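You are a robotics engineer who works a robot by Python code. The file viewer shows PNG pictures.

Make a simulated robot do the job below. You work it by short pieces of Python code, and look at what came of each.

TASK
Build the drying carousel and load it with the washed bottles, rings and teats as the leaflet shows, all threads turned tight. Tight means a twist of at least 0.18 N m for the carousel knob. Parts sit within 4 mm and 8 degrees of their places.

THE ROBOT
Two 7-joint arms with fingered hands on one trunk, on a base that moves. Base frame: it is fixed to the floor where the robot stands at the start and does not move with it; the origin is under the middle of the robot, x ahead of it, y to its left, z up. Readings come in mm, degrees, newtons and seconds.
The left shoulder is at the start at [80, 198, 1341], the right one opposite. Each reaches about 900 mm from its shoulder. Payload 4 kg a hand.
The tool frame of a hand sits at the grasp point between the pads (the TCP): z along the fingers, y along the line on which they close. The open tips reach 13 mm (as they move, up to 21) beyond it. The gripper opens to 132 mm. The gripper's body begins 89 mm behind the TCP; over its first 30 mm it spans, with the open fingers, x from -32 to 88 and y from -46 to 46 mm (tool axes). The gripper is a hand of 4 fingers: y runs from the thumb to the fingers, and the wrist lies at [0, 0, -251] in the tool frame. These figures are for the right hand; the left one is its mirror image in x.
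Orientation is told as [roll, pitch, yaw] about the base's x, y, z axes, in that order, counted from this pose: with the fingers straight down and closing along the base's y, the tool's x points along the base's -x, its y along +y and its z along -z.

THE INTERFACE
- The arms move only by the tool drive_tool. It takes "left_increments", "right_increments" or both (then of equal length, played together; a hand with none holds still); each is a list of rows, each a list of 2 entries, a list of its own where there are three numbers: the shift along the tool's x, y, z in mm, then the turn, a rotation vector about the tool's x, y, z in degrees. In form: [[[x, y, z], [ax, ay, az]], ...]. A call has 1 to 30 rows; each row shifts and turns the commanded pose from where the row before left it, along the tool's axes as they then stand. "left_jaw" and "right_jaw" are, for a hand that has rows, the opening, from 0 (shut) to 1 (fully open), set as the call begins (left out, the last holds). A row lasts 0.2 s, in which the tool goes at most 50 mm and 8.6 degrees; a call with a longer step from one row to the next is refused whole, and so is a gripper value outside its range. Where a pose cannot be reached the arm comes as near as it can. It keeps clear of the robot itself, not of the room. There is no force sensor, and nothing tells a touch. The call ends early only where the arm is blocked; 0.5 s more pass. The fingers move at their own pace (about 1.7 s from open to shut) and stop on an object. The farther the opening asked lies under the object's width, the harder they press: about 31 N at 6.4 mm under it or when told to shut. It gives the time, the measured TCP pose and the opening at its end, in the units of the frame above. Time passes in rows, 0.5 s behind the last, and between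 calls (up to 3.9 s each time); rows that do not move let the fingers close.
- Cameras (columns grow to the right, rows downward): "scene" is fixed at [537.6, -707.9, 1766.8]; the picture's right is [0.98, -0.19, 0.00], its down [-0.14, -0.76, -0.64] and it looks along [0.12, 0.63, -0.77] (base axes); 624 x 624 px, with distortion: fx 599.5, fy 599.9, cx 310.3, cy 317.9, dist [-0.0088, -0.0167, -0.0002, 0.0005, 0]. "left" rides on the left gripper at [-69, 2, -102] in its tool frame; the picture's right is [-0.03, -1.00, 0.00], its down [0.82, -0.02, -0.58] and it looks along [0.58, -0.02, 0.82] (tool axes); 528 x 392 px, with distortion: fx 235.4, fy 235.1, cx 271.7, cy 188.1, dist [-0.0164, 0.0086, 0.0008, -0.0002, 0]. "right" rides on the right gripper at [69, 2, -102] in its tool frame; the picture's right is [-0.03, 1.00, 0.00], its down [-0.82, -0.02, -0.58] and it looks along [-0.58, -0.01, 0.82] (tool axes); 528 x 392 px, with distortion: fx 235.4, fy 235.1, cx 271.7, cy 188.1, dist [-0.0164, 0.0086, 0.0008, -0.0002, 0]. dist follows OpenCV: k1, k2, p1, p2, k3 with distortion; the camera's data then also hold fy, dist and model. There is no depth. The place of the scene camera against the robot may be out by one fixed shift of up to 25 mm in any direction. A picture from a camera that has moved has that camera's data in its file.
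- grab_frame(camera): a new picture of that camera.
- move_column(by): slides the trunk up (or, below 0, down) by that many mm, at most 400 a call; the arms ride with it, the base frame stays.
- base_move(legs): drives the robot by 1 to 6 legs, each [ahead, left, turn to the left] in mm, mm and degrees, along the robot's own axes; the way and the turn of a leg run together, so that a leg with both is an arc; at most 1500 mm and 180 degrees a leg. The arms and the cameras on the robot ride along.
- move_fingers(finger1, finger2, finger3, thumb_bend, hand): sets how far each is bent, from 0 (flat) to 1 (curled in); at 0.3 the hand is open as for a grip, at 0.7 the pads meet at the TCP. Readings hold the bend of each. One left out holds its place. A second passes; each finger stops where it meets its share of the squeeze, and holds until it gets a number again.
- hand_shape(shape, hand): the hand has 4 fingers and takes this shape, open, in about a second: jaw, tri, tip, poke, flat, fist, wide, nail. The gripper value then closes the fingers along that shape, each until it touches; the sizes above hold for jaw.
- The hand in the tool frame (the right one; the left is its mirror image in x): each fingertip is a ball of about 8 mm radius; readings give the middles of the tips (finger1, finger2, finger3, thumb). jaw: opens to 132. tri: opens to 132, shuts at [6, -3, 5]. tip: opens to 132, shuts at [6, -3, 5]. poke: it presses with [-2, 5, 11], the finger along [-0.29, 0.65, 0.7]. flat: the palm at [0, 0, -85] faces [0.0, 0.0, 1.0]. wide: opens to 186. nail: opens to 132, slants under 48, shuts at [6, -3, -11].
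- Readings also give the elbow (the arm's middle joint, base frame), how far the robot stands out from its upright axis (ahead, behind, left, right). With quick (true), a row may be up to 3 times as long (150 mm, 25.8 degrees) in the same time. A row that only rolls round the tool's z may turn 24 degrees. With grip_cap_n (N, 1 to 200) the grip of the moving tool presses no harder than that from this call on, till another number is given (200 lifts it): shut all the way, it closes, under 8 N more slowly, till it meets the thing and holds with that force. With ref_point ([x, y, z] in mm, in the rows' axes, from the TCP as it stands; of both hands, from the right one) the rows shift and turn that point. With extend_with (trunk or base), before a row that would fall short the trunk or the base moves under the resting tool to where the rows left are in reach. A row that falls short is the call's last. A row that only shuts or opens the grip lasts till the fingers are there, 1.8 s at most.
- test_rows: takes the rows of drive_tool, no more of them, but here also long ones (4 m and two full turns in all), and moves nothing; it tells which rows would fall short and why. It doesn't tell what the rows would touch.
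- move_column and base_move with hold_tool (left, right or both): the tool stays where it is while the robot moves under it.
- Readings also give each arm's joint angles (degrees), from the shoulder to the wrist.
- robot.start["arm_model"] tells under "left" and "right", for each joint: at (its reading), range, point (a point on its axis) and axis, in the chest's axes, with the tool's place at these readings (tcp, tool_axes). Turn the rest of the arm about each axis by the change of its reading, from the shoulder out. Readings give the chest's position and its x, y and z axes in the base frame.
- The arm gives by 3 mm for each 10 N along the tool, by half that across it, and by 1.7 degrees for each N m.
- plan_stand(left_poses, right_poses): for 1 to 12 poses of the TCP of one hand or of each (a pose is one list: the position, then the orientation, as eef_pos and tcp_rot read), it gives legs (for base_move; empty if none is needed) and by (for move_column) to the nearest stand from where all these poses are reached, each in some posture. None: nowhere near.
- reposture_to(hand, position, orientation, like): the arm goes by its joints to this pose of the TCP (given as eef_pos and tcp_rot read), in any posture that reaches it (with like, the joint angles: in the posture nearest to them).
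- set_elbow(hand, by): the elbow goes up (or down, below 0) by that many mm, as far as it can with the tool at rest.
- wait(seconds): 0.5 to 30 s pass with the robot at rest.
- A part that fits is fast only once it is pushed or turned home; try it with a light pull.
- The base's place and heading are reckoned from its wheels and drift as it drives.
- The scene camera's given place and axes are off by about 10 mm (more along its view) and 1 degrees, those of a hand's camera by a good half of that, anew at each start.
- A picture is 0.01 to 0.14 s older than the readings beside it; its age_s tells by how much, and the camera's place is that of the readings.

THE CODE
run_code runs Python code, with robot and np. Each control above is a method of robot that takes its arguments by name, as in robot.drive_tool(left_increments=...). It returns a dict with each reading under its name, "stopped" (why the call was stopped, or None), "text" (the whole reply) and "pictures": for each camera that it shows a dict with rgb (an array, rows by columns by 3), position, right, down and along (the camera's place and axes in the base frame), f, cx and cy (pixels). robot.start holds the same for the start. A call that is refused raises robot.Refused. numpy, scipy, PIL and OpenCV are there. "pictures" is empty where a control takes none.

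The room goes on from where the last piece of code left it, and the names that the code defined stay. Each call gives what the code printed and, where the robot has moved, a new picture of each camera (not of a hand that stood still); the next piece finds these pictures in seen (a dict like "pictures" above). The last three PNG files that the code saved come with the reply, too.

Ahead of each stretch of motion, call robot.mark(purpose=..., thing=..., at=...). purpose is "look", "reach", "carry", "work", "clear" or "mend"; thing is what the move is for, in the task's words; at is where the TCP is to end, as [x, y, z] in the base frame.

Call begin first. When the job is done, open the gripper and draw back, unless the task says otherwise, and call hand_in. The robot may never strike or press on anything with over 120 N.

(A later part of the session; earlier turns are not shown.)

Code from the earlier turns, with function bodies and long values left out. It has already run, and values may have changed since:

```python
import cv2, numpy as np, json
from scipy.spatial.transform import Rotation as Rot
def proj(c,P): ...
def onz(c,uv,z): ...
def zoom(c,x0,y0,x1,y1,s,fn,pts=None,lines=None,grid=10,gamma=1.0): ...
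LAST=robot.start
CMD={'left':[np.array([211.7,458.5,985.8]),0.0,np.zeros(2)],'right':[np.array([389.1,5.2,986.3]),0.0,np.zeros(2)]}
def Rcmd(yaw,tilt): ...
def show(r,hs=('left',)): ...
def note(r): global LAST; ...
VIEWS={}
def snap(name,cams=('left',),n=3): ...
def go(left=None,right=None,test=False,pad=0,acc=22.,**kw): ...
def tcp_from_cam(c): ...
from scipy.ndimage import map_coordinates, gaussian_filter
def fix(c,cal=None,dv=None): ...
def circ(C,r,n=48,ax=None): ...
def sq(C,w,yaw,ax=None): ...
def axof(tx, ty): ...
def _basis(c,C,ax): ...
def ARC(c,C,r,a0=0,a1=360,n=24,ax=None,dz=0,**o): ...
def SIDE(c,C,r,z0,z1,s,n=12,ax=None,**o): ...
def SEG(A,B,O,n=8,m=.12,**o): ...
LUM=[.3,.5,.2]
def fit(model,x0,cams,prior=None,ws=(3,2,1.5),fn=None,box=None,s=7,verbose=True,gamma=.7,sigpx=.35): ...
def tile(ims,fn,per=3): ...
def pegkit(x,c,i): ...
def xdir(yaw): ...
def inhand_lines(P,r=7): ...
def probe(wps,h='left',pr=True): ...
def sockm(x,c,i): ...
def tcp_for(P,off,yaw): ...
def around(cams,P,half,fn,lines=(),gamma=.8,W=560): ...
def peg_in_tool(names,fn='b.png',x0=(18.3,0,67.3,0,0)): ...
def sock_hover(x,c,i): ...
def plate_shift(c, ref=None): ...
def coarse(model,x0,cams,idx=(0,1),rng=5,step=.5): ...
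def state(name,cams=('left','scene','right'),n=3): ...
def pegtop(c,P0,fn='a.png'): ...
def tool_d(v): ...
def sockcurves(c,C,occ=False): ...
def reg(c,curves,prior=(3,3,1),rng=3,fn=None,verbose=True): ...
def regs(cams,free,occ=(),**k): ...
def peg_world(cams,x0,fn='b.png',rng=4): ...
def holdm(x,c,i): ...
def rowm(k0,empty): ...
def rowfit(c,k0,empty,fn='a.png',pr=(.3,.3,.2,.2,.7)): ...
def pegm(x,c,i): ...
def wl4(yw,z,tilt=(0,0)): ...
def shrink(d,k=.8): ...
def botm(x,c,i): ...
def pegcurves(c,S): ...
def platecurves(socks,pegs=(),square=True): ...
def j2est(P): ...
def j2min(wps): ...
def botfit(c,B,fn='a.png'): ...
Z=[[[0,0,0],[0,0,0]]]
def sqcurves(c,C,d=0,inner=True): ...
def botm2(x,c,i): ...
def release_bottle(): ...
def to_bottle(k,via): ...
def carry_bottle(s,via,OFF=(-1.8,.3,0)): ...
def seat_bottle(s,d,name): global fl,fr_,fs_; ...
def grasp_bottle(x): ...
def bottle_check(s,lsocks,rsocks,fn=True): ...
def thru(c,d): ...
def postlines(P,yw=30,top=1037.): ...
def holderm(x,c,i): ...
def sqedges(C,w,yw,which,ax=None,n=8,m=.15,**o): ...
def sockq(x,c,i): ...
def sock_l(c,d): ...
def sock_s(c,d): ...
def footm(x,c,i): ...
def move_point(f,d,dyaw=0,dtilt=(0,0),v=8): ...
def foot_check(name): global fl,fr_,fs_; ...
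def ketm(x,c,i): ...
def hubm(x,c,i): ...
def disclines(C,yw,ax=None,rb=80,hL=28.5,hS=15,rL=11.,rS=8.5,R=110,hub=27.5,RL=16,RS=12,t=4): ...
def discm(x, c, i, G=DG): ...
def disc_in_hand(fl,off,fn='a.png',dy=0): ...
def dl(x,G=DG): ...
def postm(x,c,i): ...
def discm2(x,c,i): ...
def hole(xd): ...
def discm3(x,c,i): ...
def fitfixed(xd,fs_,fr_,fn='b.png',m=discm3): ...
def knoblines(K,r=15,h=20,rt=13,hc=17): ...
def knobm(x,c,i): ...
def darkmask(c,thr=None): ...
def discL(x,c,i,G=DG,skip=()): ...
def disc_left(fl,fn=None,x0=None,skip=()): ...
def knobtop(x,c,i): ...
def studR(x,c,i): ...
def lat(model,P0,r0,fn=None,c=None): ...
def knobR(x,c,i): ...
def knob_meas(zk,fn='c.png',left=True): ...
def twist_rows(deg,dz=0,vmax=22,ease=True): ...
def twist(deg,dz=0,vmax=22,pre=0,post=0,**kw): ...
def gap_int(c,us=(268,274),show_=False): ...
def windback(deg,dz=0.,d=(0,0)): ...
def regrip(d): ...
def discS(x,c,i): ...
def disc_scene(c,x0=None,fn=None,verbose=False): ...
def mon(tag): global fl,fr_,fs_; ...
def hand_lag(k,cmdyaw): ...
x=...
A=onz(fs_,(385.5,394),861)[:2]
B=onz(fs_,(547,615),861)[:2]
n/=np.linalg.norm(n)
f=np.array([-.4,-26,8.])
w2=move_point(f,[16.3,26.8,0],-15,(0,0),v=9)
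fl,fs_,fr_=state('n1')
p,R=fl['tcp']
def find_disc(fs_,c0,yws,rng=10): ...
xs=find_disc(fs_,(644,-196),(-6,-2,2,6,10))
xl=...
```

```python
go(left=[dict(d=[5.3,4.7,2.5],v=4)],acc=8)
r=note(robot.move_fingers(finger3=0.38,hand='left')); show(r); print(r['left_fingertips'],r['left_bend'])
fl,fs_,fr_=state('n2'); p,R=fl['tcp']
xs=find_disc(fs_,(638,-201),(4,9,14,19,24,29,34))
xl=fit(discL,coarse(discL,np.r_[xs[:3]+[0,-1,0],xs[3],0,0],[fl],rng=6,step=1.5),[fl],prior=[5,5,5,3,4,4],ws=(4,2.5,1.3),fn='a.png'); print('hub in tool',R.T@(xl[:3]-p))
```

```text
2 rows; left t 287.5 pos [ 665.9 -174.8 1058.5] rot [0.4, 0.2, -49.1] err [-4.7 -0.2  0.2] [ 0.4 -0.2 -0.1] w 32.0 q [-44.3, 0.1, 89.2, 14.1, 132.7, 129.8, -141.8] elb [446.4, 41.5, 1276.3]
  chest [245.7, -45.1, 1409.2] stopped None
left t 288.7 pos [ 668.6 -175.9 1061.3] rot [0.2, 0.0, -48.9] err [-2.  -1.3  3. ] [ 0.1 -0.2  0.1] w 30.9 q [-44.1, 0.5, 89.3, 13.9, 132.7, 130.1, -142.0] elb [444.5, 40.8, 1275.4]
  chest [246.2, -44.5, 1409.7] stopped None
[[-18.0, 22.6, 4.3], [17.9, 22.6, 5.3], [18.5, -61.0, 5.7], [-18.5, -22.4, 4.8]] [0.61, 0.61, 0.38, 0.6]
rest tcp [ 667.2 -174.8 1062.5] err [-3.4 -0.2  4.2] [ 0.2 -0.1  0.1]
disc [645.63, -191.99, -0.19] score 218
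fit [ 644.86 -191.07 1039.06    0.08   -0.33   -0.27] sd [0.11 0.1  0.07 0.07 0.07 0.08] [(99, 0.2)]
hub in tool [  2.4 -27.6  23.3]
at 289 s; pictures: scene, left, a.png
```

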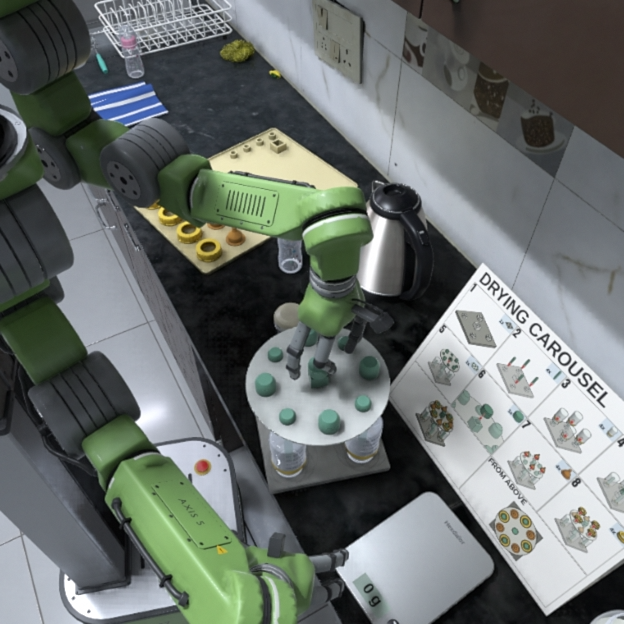

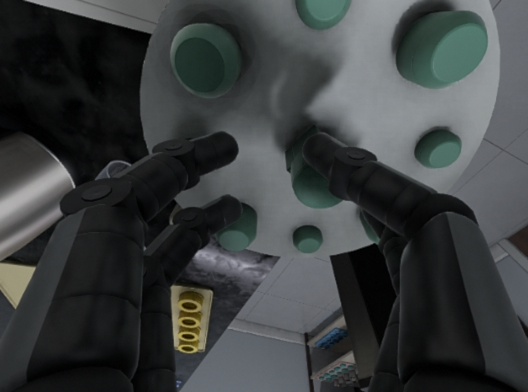

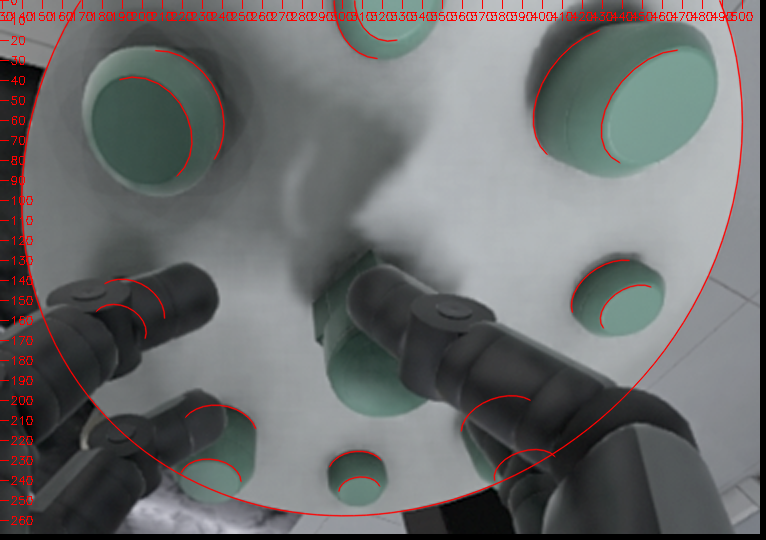

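```python
print(CMD['left'])
robot.mark(purpose='mend',thing='carousel knob',at=[645,-191,1056.5])
ux=tool_d([1,0,0])
go(left=[dict(d=-ux*3+[0,0,17],v=12,r=4)],acc=22)
go(left=[dict(d=ux*3+[-21.5,-16,0],v=16,r=6),dict(d=[0,0,-20],v=10)],left_jaw=0.27)
fl,fs_,fr_=state('n3'); p,R=fl['tcp']
xs=find_disc(fs_,xs[:2],(0,),rng=4)
xk=fit(knobm,np.r_[p+R@[0,0,17],15.4,15.1,17],[fl],prior=[3,3,3,.1,.1,.1],ws=(4,2,1.5),fn='a.png'); print('knob bottom in tool',R.T@(xk[:3]-p))
xl=fit(discL,coarse(discL,np.r_[xs[:3]+[0,0,0],xs[3],0,0],[fl],rng=6,step=1.5),[fl],prior=[5,5,5,3,4,4],ws=(4,2.5,1.3)); print('hub in tool',R.T@(xl[:3]-p))
zoom(fr_,230,270,320,340,11,'b.png',gamma=.7); print(LAST['left_fingertips'])
```

```text
[array([ 670.6, -174.6, 1058.3]), np.float64(-409.0), array([0., 0.])]
2 rows; left t 290.2 pos [ 667.4 -176.6 1076.5] rot [0.2, 0.1, -49.0] err [-5.2  0.3  1.2] [ 0.2 -0.1 -0. ] w 32.0 q [-44.2, 1.9, 90.5, 12.3, 131.2, 132.4, -143.6] elb [447.6, 37.4, 1284.6]
  chest [246.5, -43.8, 1407.9] stopped None
4 rows; left t 291.5 pos [ 643.3 -191.4 1056.2] rot [0.1, 0.1, -49.0] err [-5.8 -0.8  0.9] [ 0.1 -0.  -0. ] w 35.2 q [-47.4, -1.5, 89.6, 15.5, 132.5, 130.5, -139.1] elb [433.2, 32.0, 1272.4]
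  chest [246.8, -43.8, 1407.9] stopped None
rest tcp [ 645.4 -189.5 1058.4] err [-3.7  1.1  3. ] [ 0.2 -0.   0. ]
disc [645.82, -191.99, -0.16] score 186
fit [ 648.24 -191.81 1040.51   15.43   15.07   17.01] sd [0.45 0.55 0.9  0.1  0.1  0.1 ] [(17, 0.11)]
knob bottom in tool [-3.6  0.6 17.8]
fit [ 647.24 -191.1  1039.01    0.13   -0.48   -0.25] sd [0.1  0.09 0.06 0.06 0.07 0.07] [(82, 0.15)]
hub in tool [-2.5  0.3 19.3]
[[-18.1, 21.7, 4.0], [17.9, 22.7, 3.6], [17.9, -27.6, 4.5], [-19.1, -22.5, 3.2]]
at 291 s; pictures: scene, left, a.png, b.png
```

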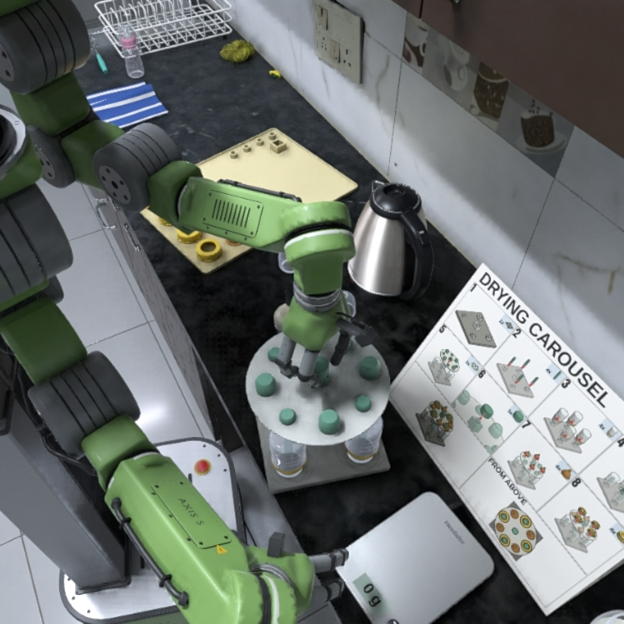

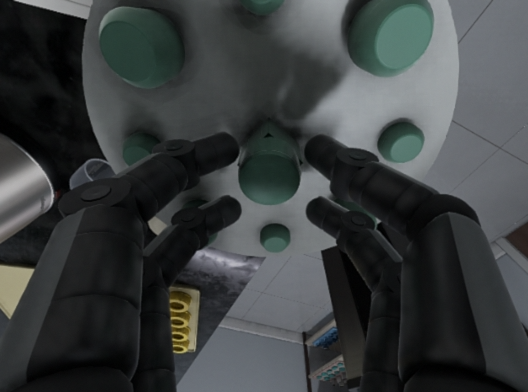

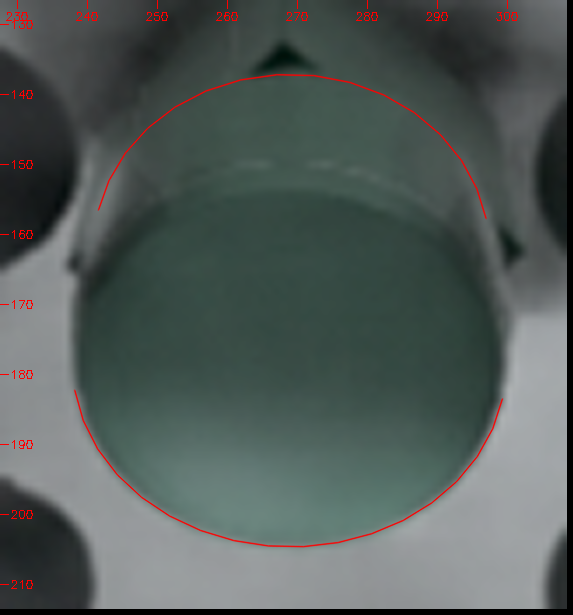

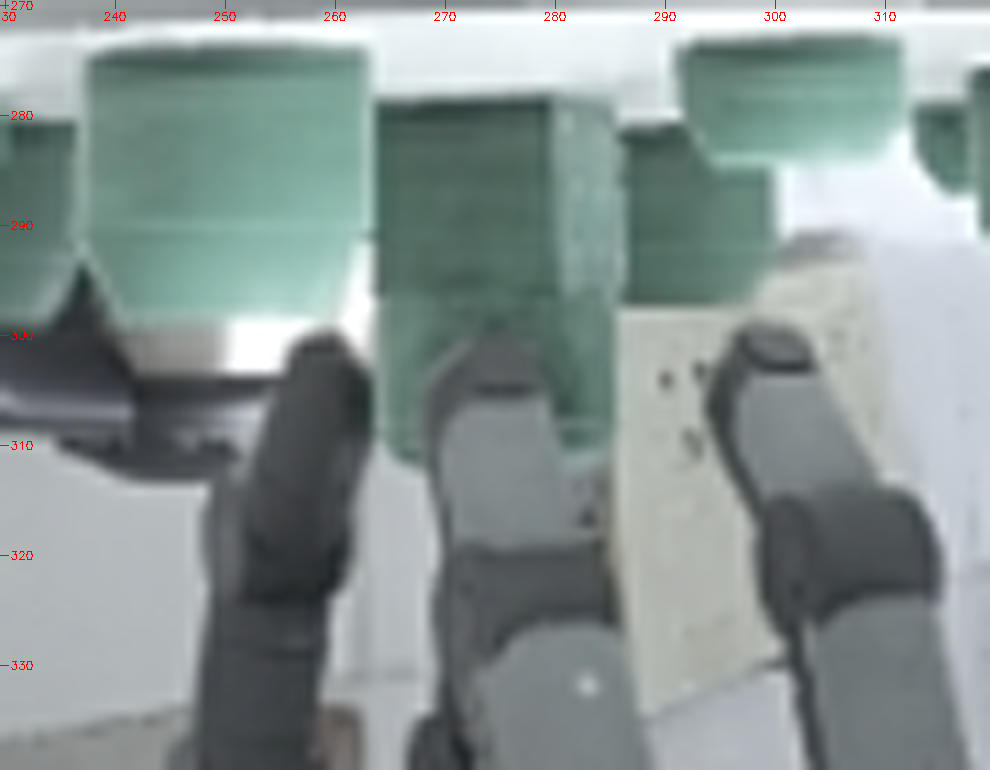

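```python
go(left=[dict(d=tool_d([-2.0,.3,2.3]),v=4)],left_jaw=0.17)
r=note(robot.drive_tool(left_increments=Z+Z,left_jaw=0.04,grip_cap_n=16)); show(r); print(r['left_fingertips'])
fl,fs_,fr_=state('n4'); p,R=fl['tcp']
xs=find_disc(fs_,xs[:2],(0,),rng=4)
xl=fit(discL,coarse(discL,np.r_[xs[:3]+[0,0,0],xs[3],0,0],[fl],rng=6,step=1.5),[fl],prior=[5,5,5,3,4,4],ws=(4,2.5,1.3)); print('hub in tool',R.T@(xl[:3]-p))
```

```text
1 rows; left t 292.2 pos [ 646.5 -191.6 1053.8] rot [0.2, 0.2, -49.0] err [-4.1  0.3  0.8] [ 0.3 -0.  -0. ] w 24.8 q [-47.2, -1.0, 88.8, 15.6, 132.8, 129.9, -138.9] elb [438.6, 31.4, 1271.4]
  chest [246.8, -43.9, 1407.9] stopped None
left t 293.1 pos [ 646.3 -191.6 1054.1] rot [0.2, 0.0, -49.1] err [-4.3  0.3  1.1] [ 0.1 -0.2 -0.1] w 14.2 q [-47.2, -1.1, 88.8, 15.7, 132.9, 129.9, -138.9] elb [438.6, 31.4, 1271.4]
  chest [246.5, -43.9, 1407.9] stopped None
[[-17.8, 13.3, 3.2], [18.6, 7.9, 1.9], [18.2, -8.1, 1.7], [-19.1, -13.3, 3.9]]
rest tcp [ 646.5 -190.4 1055.9] err [-4.2  1.5  2.9] [ 0.2 -0.1 -0.1]
disc [645.77, -191.91, -0.17] score 199
fit [ 646.47 -191.51 1039.48    0.05   -0.38   -0.2 ] sd [0.1  0.12 0.07 0.07 0.1  0.08] [(89, 0.25)]
hub in tool [-0.8 -0.8 16.4]
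at 293 s; pictures: scene, left
```

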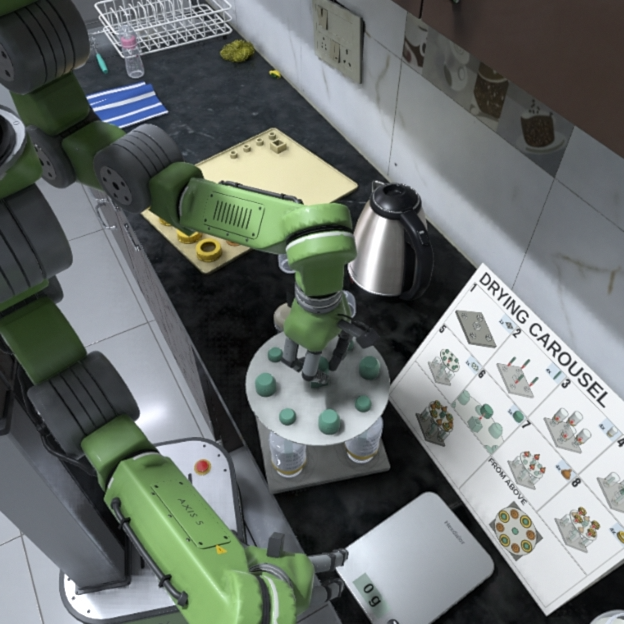

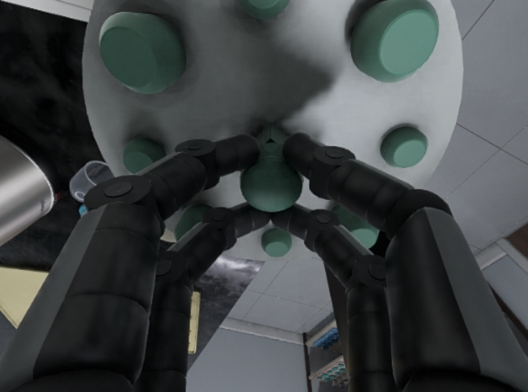

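```python
robot.mark(purpose='mend',thing='drying carousel',at=[639,-200,1056])
go(left=[dict(d=[0,0,1.2],v=3,r=0),dict(d=[-7.5,-9,0],yaw=CMD['left'][1]+25,v=20)],acc=10)
fl,fs_,fr_=state('n5'); p,R=fl['tcp']; print(LAST['left_fingertips'])
xs=find_disc(fs_,(640,-198),(0,5,10,15,20,25),rng=8)
xl=fit(discL,coarse(discL,np.r_[xs[:3]+[0,0,0],xs[3],0,0],[fl],rng=6,step=1.5),[fl],prior=[5,5,5,3,4,4],ws=(4,2.5,1.3)); print('hub in tool',R.T@(xl[:3]-p))
```

```text
9 rows; left t 295.3 pos [ 641.3 -199.  1054.3] rot [0.2, -0.1, -24.1] err [-1.8  1.9  0.1] [ 0.1 -0.2 -0.1] w 13.6 q [-48.4, -0.5, 84.9, 21.0, 130.7, 133.1, -114.8] elb [434.1, 30.7, 1260.9]
  chest [246.5, -43.6, 1408.4] stopped None
rest tcp [ 641.  -197.1 1055.8] err [-2.2  3.9  1.6] [ 0.2 -0.1 -0.1]
[[-17.9, 12.0, 3.1], [18.1, 5.7, 1.6], [18.2, -3.7, 0.4], [-17.7, -12.0, 3.4]]
disc [641.66, -196.56, 2.8] score 192
fit [ 641.68 -197.34 1039.62    3.03    0.48   -0.33] sd [0.07 0.13 0.06 0.06 0.09 0.06] [(72, 0.17)]
hub in tool [-0.8 -0.  16.2]
at 295 s; pictures: scene, left
```

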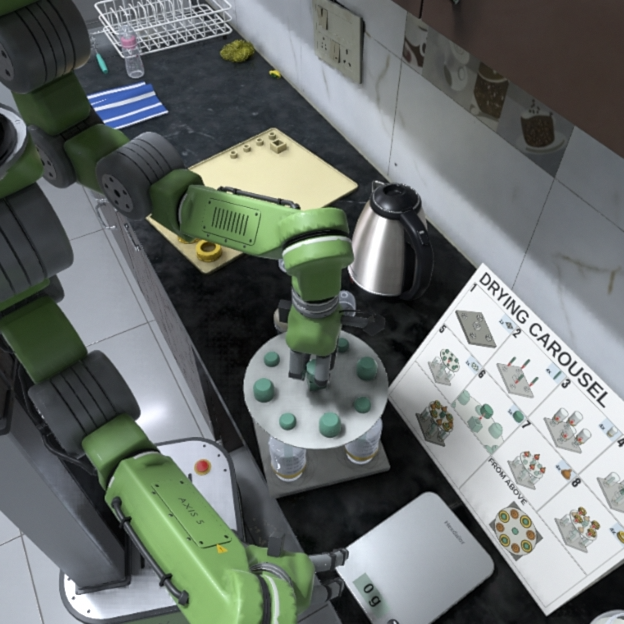

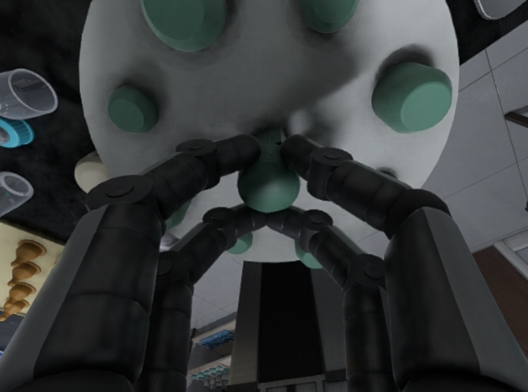

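```python
def plate_fit(c,x0,fn=None):
    def m(x,cc,i):
        q=sq([x[0],x[1],875.5],201.4,x[2]); Cn=np.array([x[0],x[1],875.5]); out=[]
        for a,b in zip(q[:-1],q[1:]):
            o=(a+b)/2-Cn; o/=np.linalg.norm(o); s=SEG(a,b,o,30,.04,chan=LUM,sign=-1,mag=8,w=2.5 if o@(cc['position']-Cn)<0.25*np.linalg.norm((cc['position']-Cn)[:2]) else 1.5)
            uv=proj(cc,s['P']); D=proj(cc,circ([x0[0],x0[1],1013],115)).astype(np.float32)
            keep=np.array([cv2.pointPolygonTest(D,(float(u_),float(v_)),False)<0 for u_,v_ in proj(cc,SEG(*[sq([x0[0],x0[1],875.5],201.4,x0[2])[k] for k in (len(out),len(out)+1)],o,30,.04)['P'])])
            out.append({**s,**{k:s[k][keep] for k in 'PTO'}})
        return [s for s in out if len(s['P'])>1]
    return fit(m,np.array(x0,float),[c],prior=[5,5,3],ws=(3,2,1.2),fn=fn,verbose=False)
pl0=plate_fit(fix(VIEWS['k0_s']),[637.1,-201.4,17.3]); print('original plate',pl0)
pl=plate_fit(fs_,[641.5,-195,2.],'a.png'); print('now',pl)
def mon2(tag):
    global fl,fs_,fr_,xs,pl
    cs=snap(tag,('left','scene','right'),2); p,R=tcp_from_cam(cs[0]); e=Rot.from_matrix(R@Rcmd(*CMD['left'][1:]).T).as_rotvec(degrees=True)
    fl,fs_,fr_=[fix(c) for c in cs]; fl['tcp']=(p,R)
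    xs=find_disc(fs_,xs[:2],(xs[3],xs[3]-4,xs[3]-8),rng=4); pl=plate_fit(fs_,[xs[0]-1,xs[1]-.5,xs[3]+.5])
    print('   ',tag,'err',(p-CMD['left'][0]).round(1),'yawlag %.2f'%e[2],'plate',pl.round(2).tolist(),'tips',LAST['left_fingertips']); return e[2]
robot.mark(purpose='work',thing='carousel knob',at=[641,-198,1055])
twist(24,-2.6,vmax=9); lag=mon2('n6')
```

```text
original plate [ 637.1 -201.4   17.3]
now [ 641.6 -196.6    3.2]
4 rows; left t 296.4 pos [ 641.1 -198.7 1052.5] rot [0.4, 0.0, -47.4] err [-2.   2.2  0.9] [ 0.3 -0.3  0.6] w 11.0 q [-48.6, -0.7, 87.5, 16.8, 132.3, 130.2, -136.3] elb [435.7, 29.8, 1264.5]
  chest [245.3, -41.9, 1410.1] stopped None
disc [641.53, -196.58, 2.2] score 191
    n6 err [-2.   3.2  0.9] yawlag 0.43 plate [641.36, -196.85, 3.25] tips [[-17.6, 14.4, 3.6], [17.9, 1.7, -0.8], [17.7, -5.8, 1.0], [-20.5, -7.5, 2.5]]
at 296 s; pictures: scene, left, a.png
```

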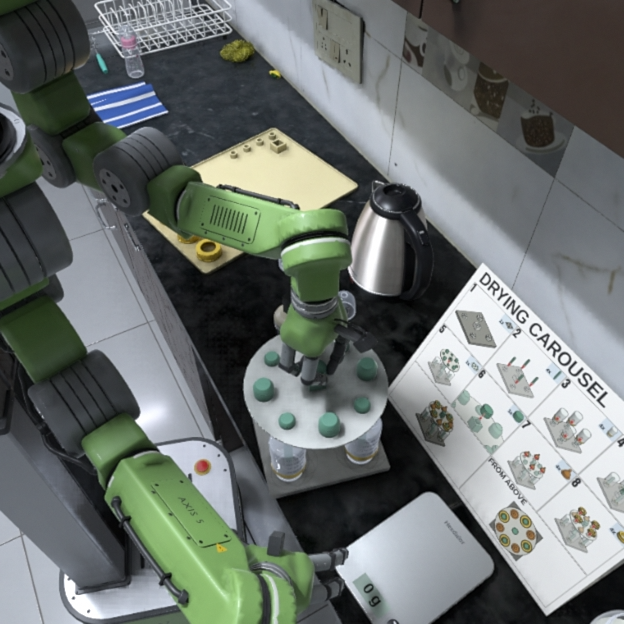

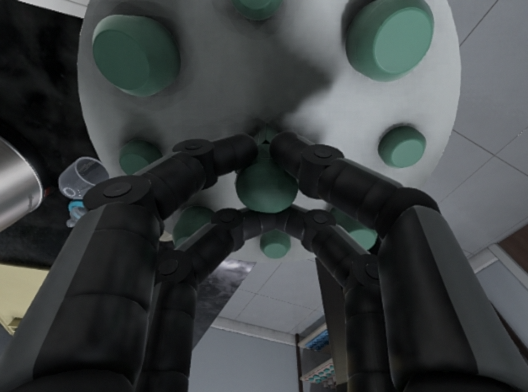

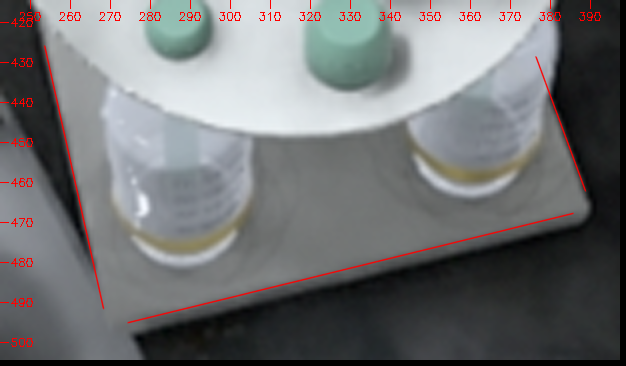

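```python
robot.mark(purpose='clear',thing='carousel knob',at=[641,-198,1055])
r=note(robot.move_fingers(finger1=0.52,finger3=0.52,hand='left')); show(r); lag=mon2('n7')
```

```text
left t 297.5 pos [ 639.  -199.9 1051.5] rot [0.3, 0.4, -48.1] err [-4.1  1.  -0.1] [ 0.5  0.  -0.1] w 19.7 q [-48.7, 0.0, 87.1, 16.3, 132.4, 130.5, -136.9] elb [436.2, 25.5, 1270.7]
  chest [246.6, -43.4, 1408.9] stopped None
disc [641.54, -196.49, 2.5] score 181
    n7 err [-4.5  2.   1.7] yawlag -0.18 plate [641.4, -196.85, 3.23] tips [[-17.7, 29.4, 2.6], [17.8, 0.2, -0.6], [17.9, -22.2, 1.6], [-19.7, -5.0, 0.7]]
at 297 s; pictures: scene, left
```

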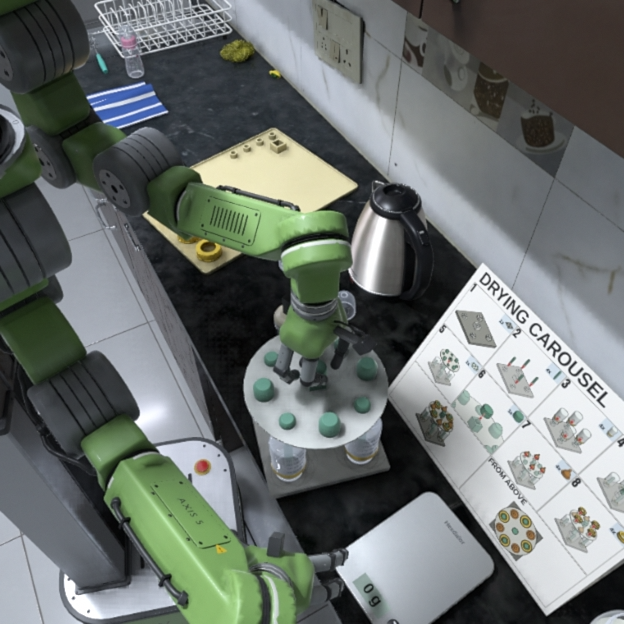

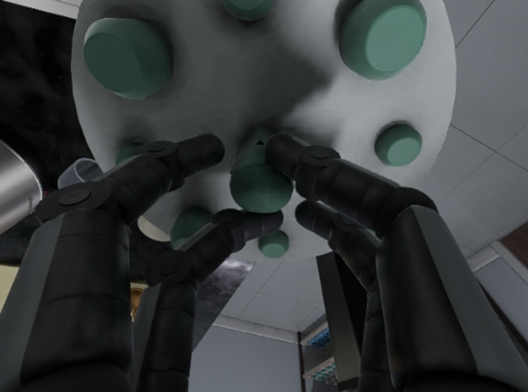

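```python
r=note(robot.move_fingers(thumb_bend=0.52,hand='left')); show(r); lag=mon2('n8')
p,R=fl['tcp']; xl=fit(discL,coarse(discL,np.r_[xs[:3]+[0,0,0],xs[3],0,0],[fl],rng=6,step=1.5),[fl],prior=[5,5,5,3,4,4],ws=(4,2.5,1.3)); print('hub in tool',R.T@(xl[:3]-p))
```

```text
left t 298.6 pos [ 638.8 -199.9 1051.4] rot [0.2, 0.1, -48.2] err [-4.3  1.  -0.2] [ 0.2 -0.1 -0.2] w 54.5 q [-48.6, -0.4, 87.2, 16.6, 132.6, 130.3, -136.7] elb [435.5, 29.7, 1268.5]
  chest [246.6, -43.3, 1408.9] stopped None
disc [641.6, -196.37, 2.52] score 178
    n8 err [-4.3  0.3  1.1] yawlag -0.02 plate [641.38, -196.89, 3.25] tips [[-18.4, 38.1, 2.7], [17.8, 0.2, -0.6], [18.6, -35.6, 2.6], [-20.6, -31.1, 2.6]]
fit [ 642.66 -198.77 1037.86    2.57    0.16    0.08] sd [0.14 0.08 0.07 0.1  0.07 0.08] [(74, 0.17)]
hub in tool [-1.2  4.  14.8]
at 299 s; pictures: scene, left
```

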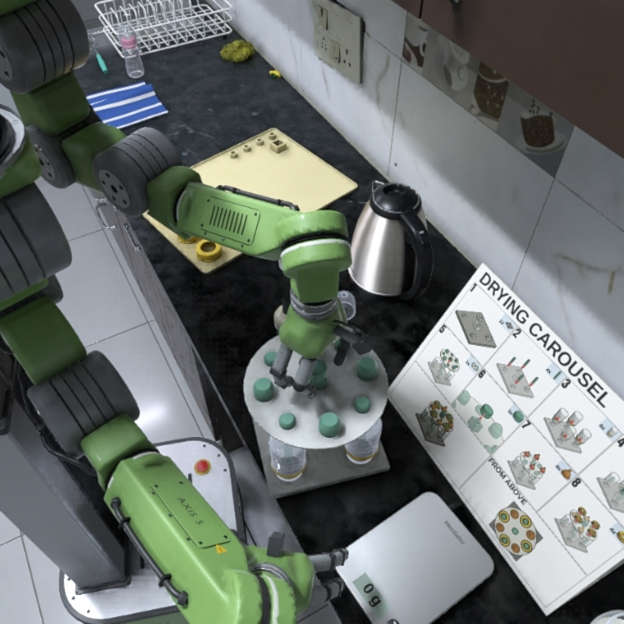

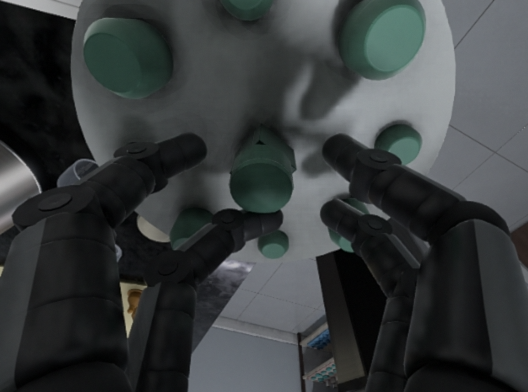

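```python
robot.mark(purpose='mend',thing='drying carousel',at=[638,-202,1033])
go(left=[dict(d=tool_d([3.5,0,0])+[0,0,1],v=5)])
r=note(robot.move_fingers(finger1=0.5,finger2=0.29,finger3=0.5,thumb_bend=0.29,hand='left')); print(r['left_fingertips'])
y0=CMD['left'][1]
go(left=[dict(d=tool_d([-4.2,3.6,0])+[0,0,-6],yaw=y0+12,v=30,r=8),dict(d=[0,0,-13],yaw=y0+14,v=10)])
fl,fs_,fr_=state('n9'); p,R=fl['tcp']
xs=find_disc(fs_,xs[:2],(2.5,),rng=4)
xl=fit(discL,coarse(discL,np.r_[xs[:3]+[0,0,0],xs[3],0,0],[fl],rng=6,step=1.5),[fl],prior=[5,5,5,3,4,4],ws=(4,2.5,1.3),fn='a.png'); print('hub in tool',R.T@(xl[:3]-p))
for t in LAST['left_fingertips']:
    q=p+R@np.array(t)-xl[:3]; print('tip r %.1f az %.1f z %.1f'%(np.hypot(q[0],q[1]),np.degrees(np.arctan2(q[1],q[0]))%360-xl[3],q[2]+27.5))
```

```text
1 rows; left t 299.2 pos [ 636.5 -199.  1051.8] rot [0.2, 0.0, -48.2] err [-4.3 -0.7 -0.8] [ 0.1 -0.1 -0.2] w 55.9 q [-48.7, -1.6, 88.3, 17.1, 132.5, 130.4, -136.9] elb [433.1, 30.0, 1266.0]
  chest [246.6, -44.6, 1410.1] stopped None
[[-18.1, 41.0, 4.5], [18.2, 30.2, 9.4], [17.6, -40.6, 5.3], [-19.0, -57.1, 6.8]]
5 rows; left t 302.0 pos [ 641.5 -198.9 1035.2] rot [-0.1, 0.1, -34.2] err [-4.8  0.1  1.6] [-0.   0.1 -0.2] w 106.5 q [-48.1, -0.7, 82.6, 21.0, 133.6, 129.1, -122.6] elb [436.5, 26.9, 1252.8]
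  chest [246.4, -44.2, 1410.1] stopped None
rest tcp [ 642.9 -199.7 1035.8] err [-3.3 -0.6  2.1] [ 0.1  0.1 -0.3]
disc [641.54, -196.37, 2.51] score 175
fit [ 642.09 -197.75 1038.99    2.4    -0.08   -0.12] sd [0.1  0.13 0.07 0.09 0.08 0.07] [(69, 0.24)]
hub in tool [ 1.8  1.1 -3.2]
tip r 44.6 az 26.9 z 19.7
tip r 69.9 az 66.7 z 18.4
tip r 44.6 az 212.6 z 19.0
tip r 85.1 az 247.1 z 20.2
at 302 s; pictures: scene, left, a.png
```

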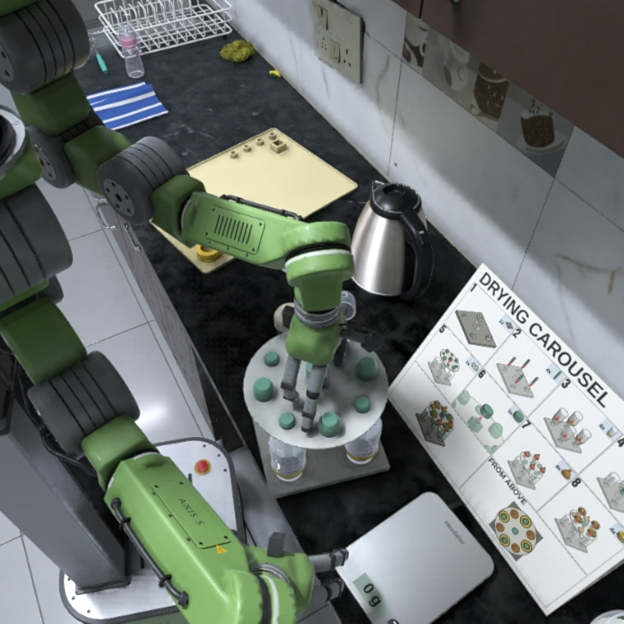

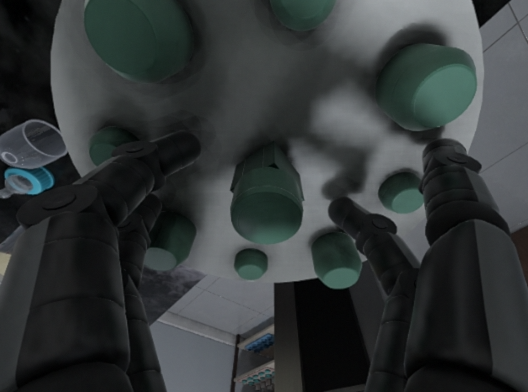

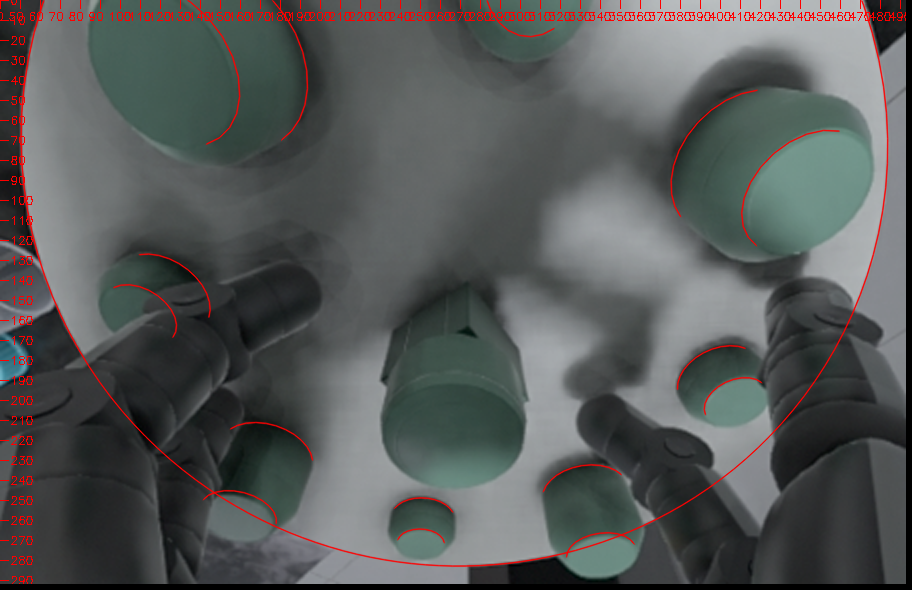

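```python
print(robot.test_rows(left_increments=Z)['text'])
y0=CMD['left'][1]
go(left=[dict(d=tool_d([1.2,.8,0]),yaw=y0+8,v=22,r=5),dict(d=[-4.3,-4.5,0],yaw=y0+23.5,v=16)],acc=10)
cs=state('n10'); fl,fs_,fr_=cs; p,R=fl['tcp']
xs=find_disc(fs_,(639,-199),(5,9,13,17,21),rng=8); pl=plate_fit(fs_,[xs[0]-1,xs[1]-.5,xs[3]],'a.png'); print(pl,pl0,LAST['left_fingertips'])
```

```text
every row is in reach
left fingertips at the last pose, as now bent (base frame): [[681.0, -175.0, 1029.0], [667.0, -131.0, 1029.0], [605.0, -222.0, 1029.0], [613.0, -276.0, 1030.0]]
9 rows; left t 304.3 pos [ 637.3 -202.  1034.5] rot [-0.1, 0.3, -12.3] err [-4.1  0.2  0.9] [-0.   0.3 -1.8] w 108.6 q [-48.7, -0.9, 79.8, 25.7, 131.9, 131.9, -102.0] elb [435.1, 27.5, 1246.2]
  chest [246.8, -44.1, 1410.1] stopped None
rest tcp [ 637.9 -203.9 1035.5] err [-3.5 -1.7  1.9] [-0.1  0.1 -1.9]
disc [634.41, -192.51, 14.45] score 151
[ 634.  -198.     9.6] [ 637.1 -201.4   17.3] [[-18.1, 41.0, 4.5], [18.1, 79.8, 3.8], [17.6, -40.6, 5.3], [-18.6, -81.9, 0.8]]
at 304 s; pictures: scene, left, a.png
```

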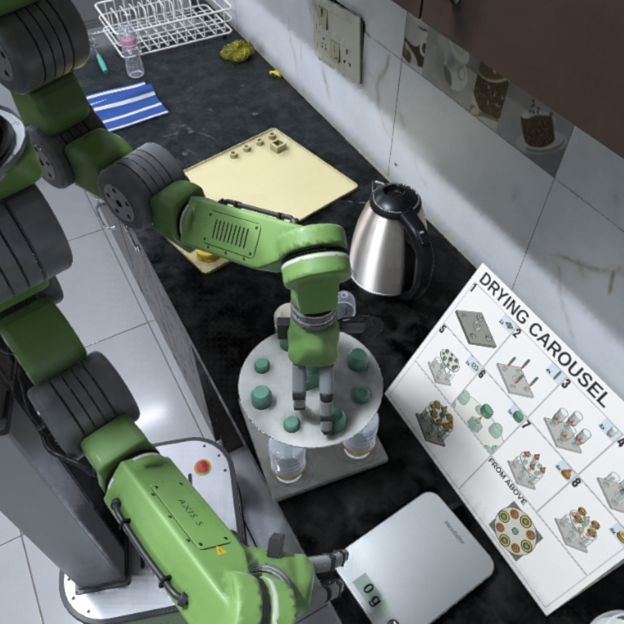

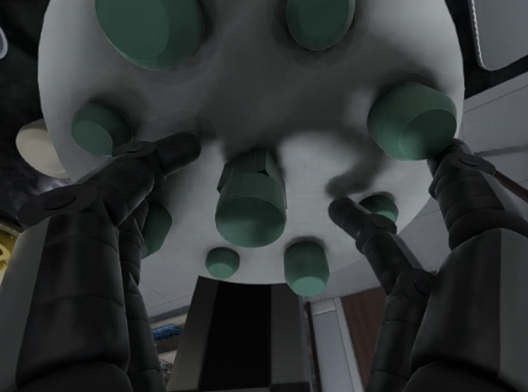

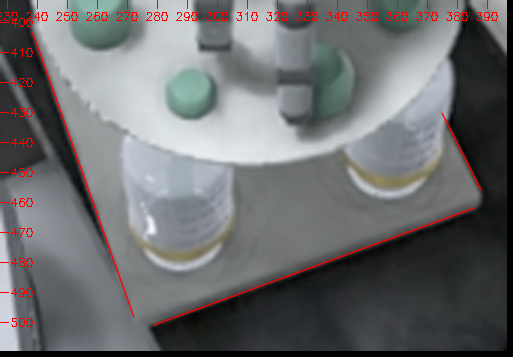

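```python
def plate_fit(c,x0,fn=None,zb=863.5):
    cam=c['position']; q0=sq([x0[0],x0[1],875.5],201.4,x0[2]); D=proj(c,circ([x0[0],x0[1],1013],118)).astype(np.float32)
    info=[]
    for k in range(4):
        o=(q0[k]+q0[k+1])/2-[x0[0],x0[1],875.5]; o/=np.linalg.norm(o); facing=o@(cam-(q0[k]+q0[k+1])/2)>0
        uv=proj(c,SEG(q0[k],q0[k+1],o,40,.04)['P']); keep=np.array([cv2.pointPolygonTest(D,(float(a),float(b)),False)<0 for a,b in uv]); info.append((facing,keep))
    def m(x,cc,i):
        out=[]
        for k,(facing,keep) in enumerate(info):
            z=zb if facing else 875.5; q=sq([x[0],x[1],z],201.4,x[2]); o=(q[k]+q[k+1])/2-[x[0],x[1],z]; o/=np.linalg.norm(o)
            s=SEG(q[k],q[k+1],o,40,.04,chan=LUM,sign=-1,mag=8)
            if keep.sum()>1: out.append({**s,**{kk:s[kk][keep] for kk in 'PTO'}})
        return out
    return fit(m,np.array(x0,float),[c],prior=[6,6,4],ws=(4,2.5,1.5),fn=fn,verbose=False)
for k,x0 in (('k0',[637.1,-201.4,17.3]),('n0',[627,-223,10.5]),('n2',[645,-192,.5]),('n8',[641.4,-196.9,3.2]),('n10',[634,-196,10])):
    print(k,plate_fit(fix(VIEWS[k+'_s']),x0,'a.png').round(2).tolist())
xl=fit(discL,coarse(discL,np.r_[xs[:3]+[0,0,0],xs[3],0,0],[fl],rng=6,step=1.5),[fl],prior=[5,5,5,3,4,4],ws=(4,2.5,1.3),fn='b.png'); print('hub in tool',R.T@(xl[:3]-p))
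zoom(fr_,180,130,380,340,5,'c.png',gamma=.8)
```

```text
k0 [638.73, -200.67, 17.33]
n0 [626.91, -222.96, 10.8]
n2 [646.16, -191.88, 0.71]
n8 [641.78, -196.31, 3.3]
n10 [634.21, -193.21, 9.33]
fit [ 635.61 -194.75 1038.17   14.04   -0.08   -0.01] sd [0.16 0.17 0.06 0.14 0.1  0.08] [(68, 0.18)]
hub in tool [ 4.2  8.4 -2.6]
at 304 s; pictures: a.png, b.png, c.png
```

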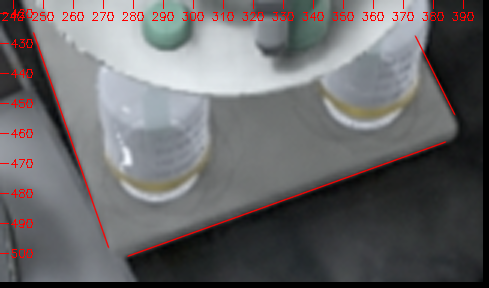

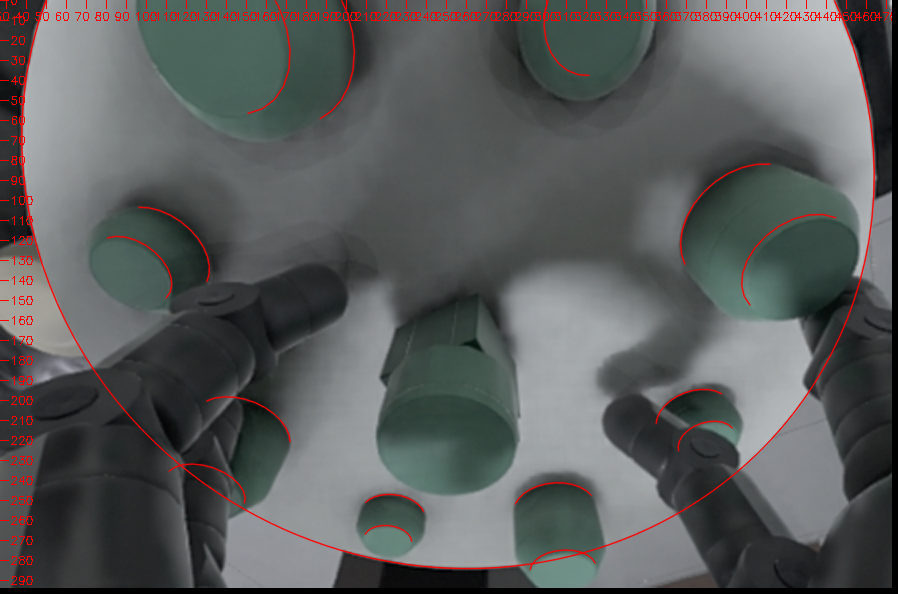

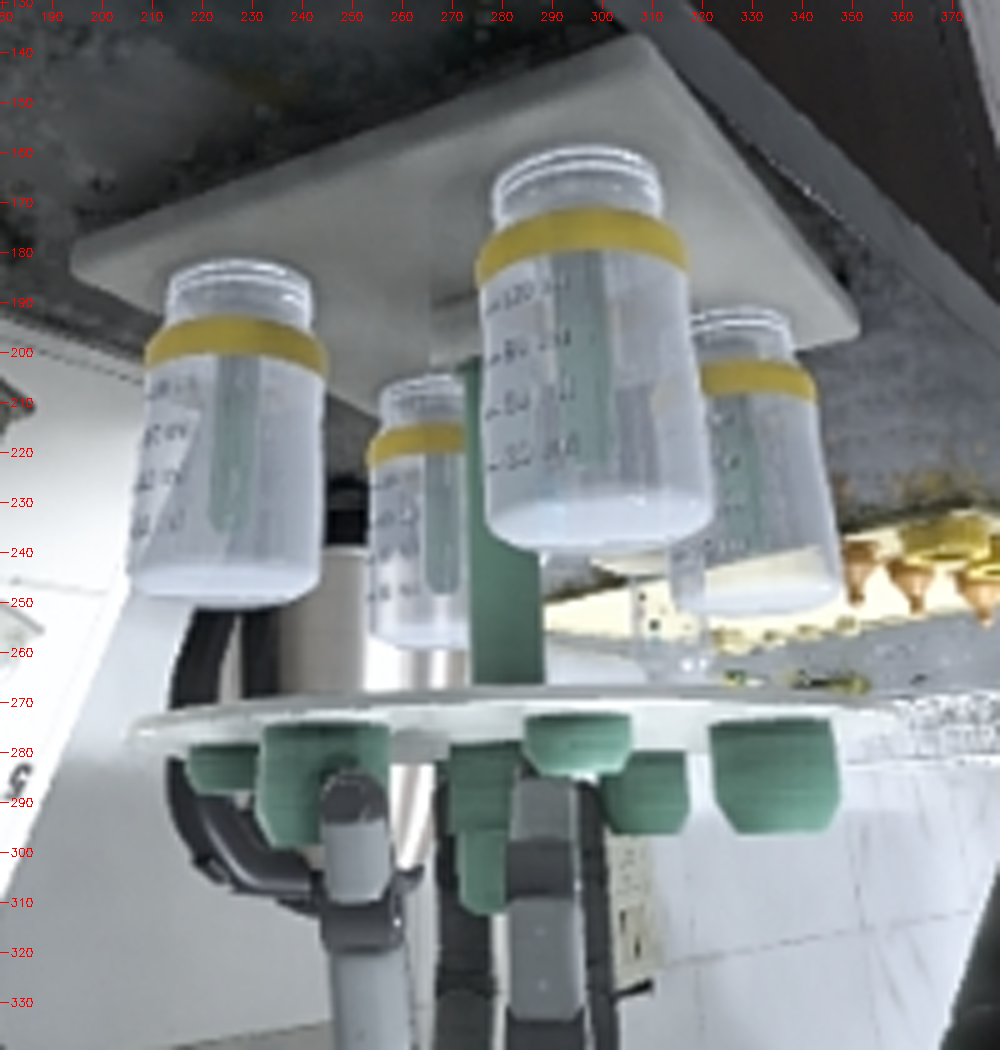

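```python
y0=CMD['left'][1]
go(left=[dict(d=[0,0,0],yaw=y0-9,v=16)],acc=10)
cs=state('n11'); fl,fs_,fr_=cs; p,R=fl['tcp']
xs=find_disc(fs_,(634,-193),(7,10,13),rng=6); pl=plate_fit(fs_,[634.2,-193.2,9.3],'a.png'); print(pl,LAST['left_fingertips'])
xl=fit(discL,coarse(discL,np.r_[xs[:3]+[0,0,0],xs[3],0,0],[fl],rng=6,step=1.5),[fl],prior=[5,5,5,3,4,4],ws=(4,2.5,1.3)); print('hub in tool',R.T@(xl[:3]-p))
for t in LAST['left_fingertips']:
    q=p+R@np.array(t)-xl[:3]; print('tip r %.1f az %.1f z %.1f'%(np.hypot(q[0],q[1]),np.degrees(np.arctan2(q[1],q[0]))%360-xl[3],q[2]+27.5))
```

```text
5 rows; left t 305.6 pos [ 638.2 -201.5 1034.7] rot [0.0, 0.3, -19.6] err [-3.2  0.7  1.1] [ 0.1  0.3 -0.1] w 103.2 q [-48.7, -1.0, 80.8, 24.2, 132.2, 131.2, -108.9] elb [435.2, 29.0, 1248.5]
  chest [246.3, -44.2, 1410.1] stopped None
rest tcp [ 639.  -201.  1034.3] err [-2.4  1.2  0.7] [ 0.2  0.1 -0.2]
disc [634.31, -193.19, 13.54] score 172
[ 634.3 -193.1    9.4] [[-18.1, 41.0, 4.5], [19.1, 70.1, 7.1], [17.6, -40.6, 5.3], [-18.1, -76.9, 5.1]]
fit [ 635.64 -194.63 1037.73   13.26    0.07   -0.13] sd [0.13 0.19 0.06 0.13 0.11 0.07] [(66, 0.16)]
hub in tool [ 5.3  4.9 -3.4]
tip r 43.0 az 24.2 z 19.7
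tip r 66.7 az 69.0 z 17.3
tip r 47.1 az 221.9 z 18.7
tip r 85.0 az 253.0 z 18.7
at 306 s; pictures: scene, left, a.png
```

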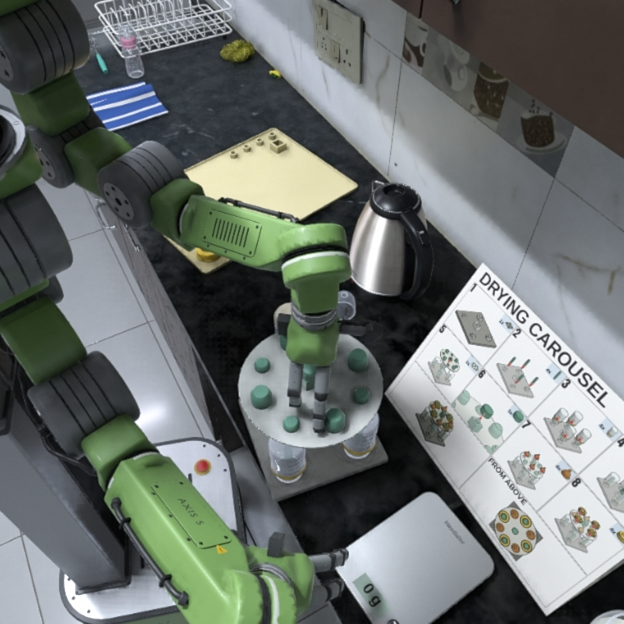

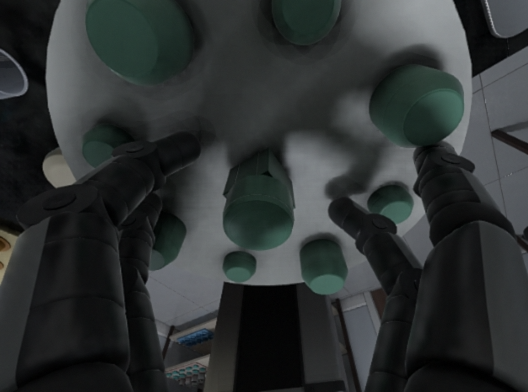

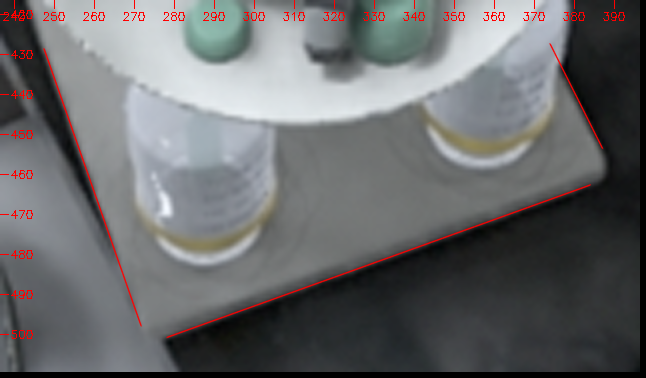

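```python
robot.mark(purpose='mend',thing='disc',at=[638,-201,1032])
y0=CMD['left'][1]
go(left=[dict(d=[0,0,-2.5],yaw=y0-17,v=26)],acc=12)
def chk(tag):
    global fl,fs_,fr_,xs,pl,xl
    fl,fs_,fr_=state(tag); p,R=fl['tcp']
    xs=find_disc(fs_,xs[:2],(xs[3],xs[3]-3),rng=2); pl=plate_fit(fs_,pl); print('plate',pl.round(2).tolist(),LAST['left_fingertips'])
    xl=fit(discL,coarse(discL,np.r_[xs[:3]+[1,-1,0],xs[3],0,0],[fl],rng=3,step=1.5),[fl],prior=[5,5,5,3,4,4],ws=(4,2.5,1.3))
    for t in LAST['left_fingertips'][1::2]:
        q=p+R@np.array(t)-xl[:3]; print('tip r %.1f az %.1f z %.1f'%(np.hypot(q[0],q[1]),np.degrees(np.arctan2(q[1],q[0]))%360-xl[3],q[2]+27.5))
chk('n12')
```

```text
6 rows; left t 307.3 pos [ 637.9 -201.9 1031.3] rot [0.1, -0.1, -36.5] err [-3.5  0.3  0.2] [ 0.  -0.1  0. ] w 105.0 q [-48.8, -1.5, 82.7, 21.8, 133.5, 129.0, -124.1] elb [437.2, 25.2, 1251.5]
  chest [245.1, -46.2, 1408.8] stopped None
rest tcp [ 637.1 -201.6 1033.1] err [-4.3  0.6  2. ] [ 0.  -0.1  0.1]
disc [634.32, -193.18, 12.93] score 163
plate [634.27, -193.14, 9.36] [[-18.1, 41.0, 4.5], [17.7, 65.2, 8.4], [17.6, -40.6, 5.3], [-18.3, -79.1, 3.4]]
fit [ 634.17 -194.03 1038.19   12.57   -0.08   -0.16] sd [0.14 0.07 0.07 0.11 0.06 0.07] [(65, 0.19)]
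tip r 61.8 az 51.1 z 14.1
tip r 87.2 az 237.8 z 18.9
at 307 s; pictures: scene, left
```

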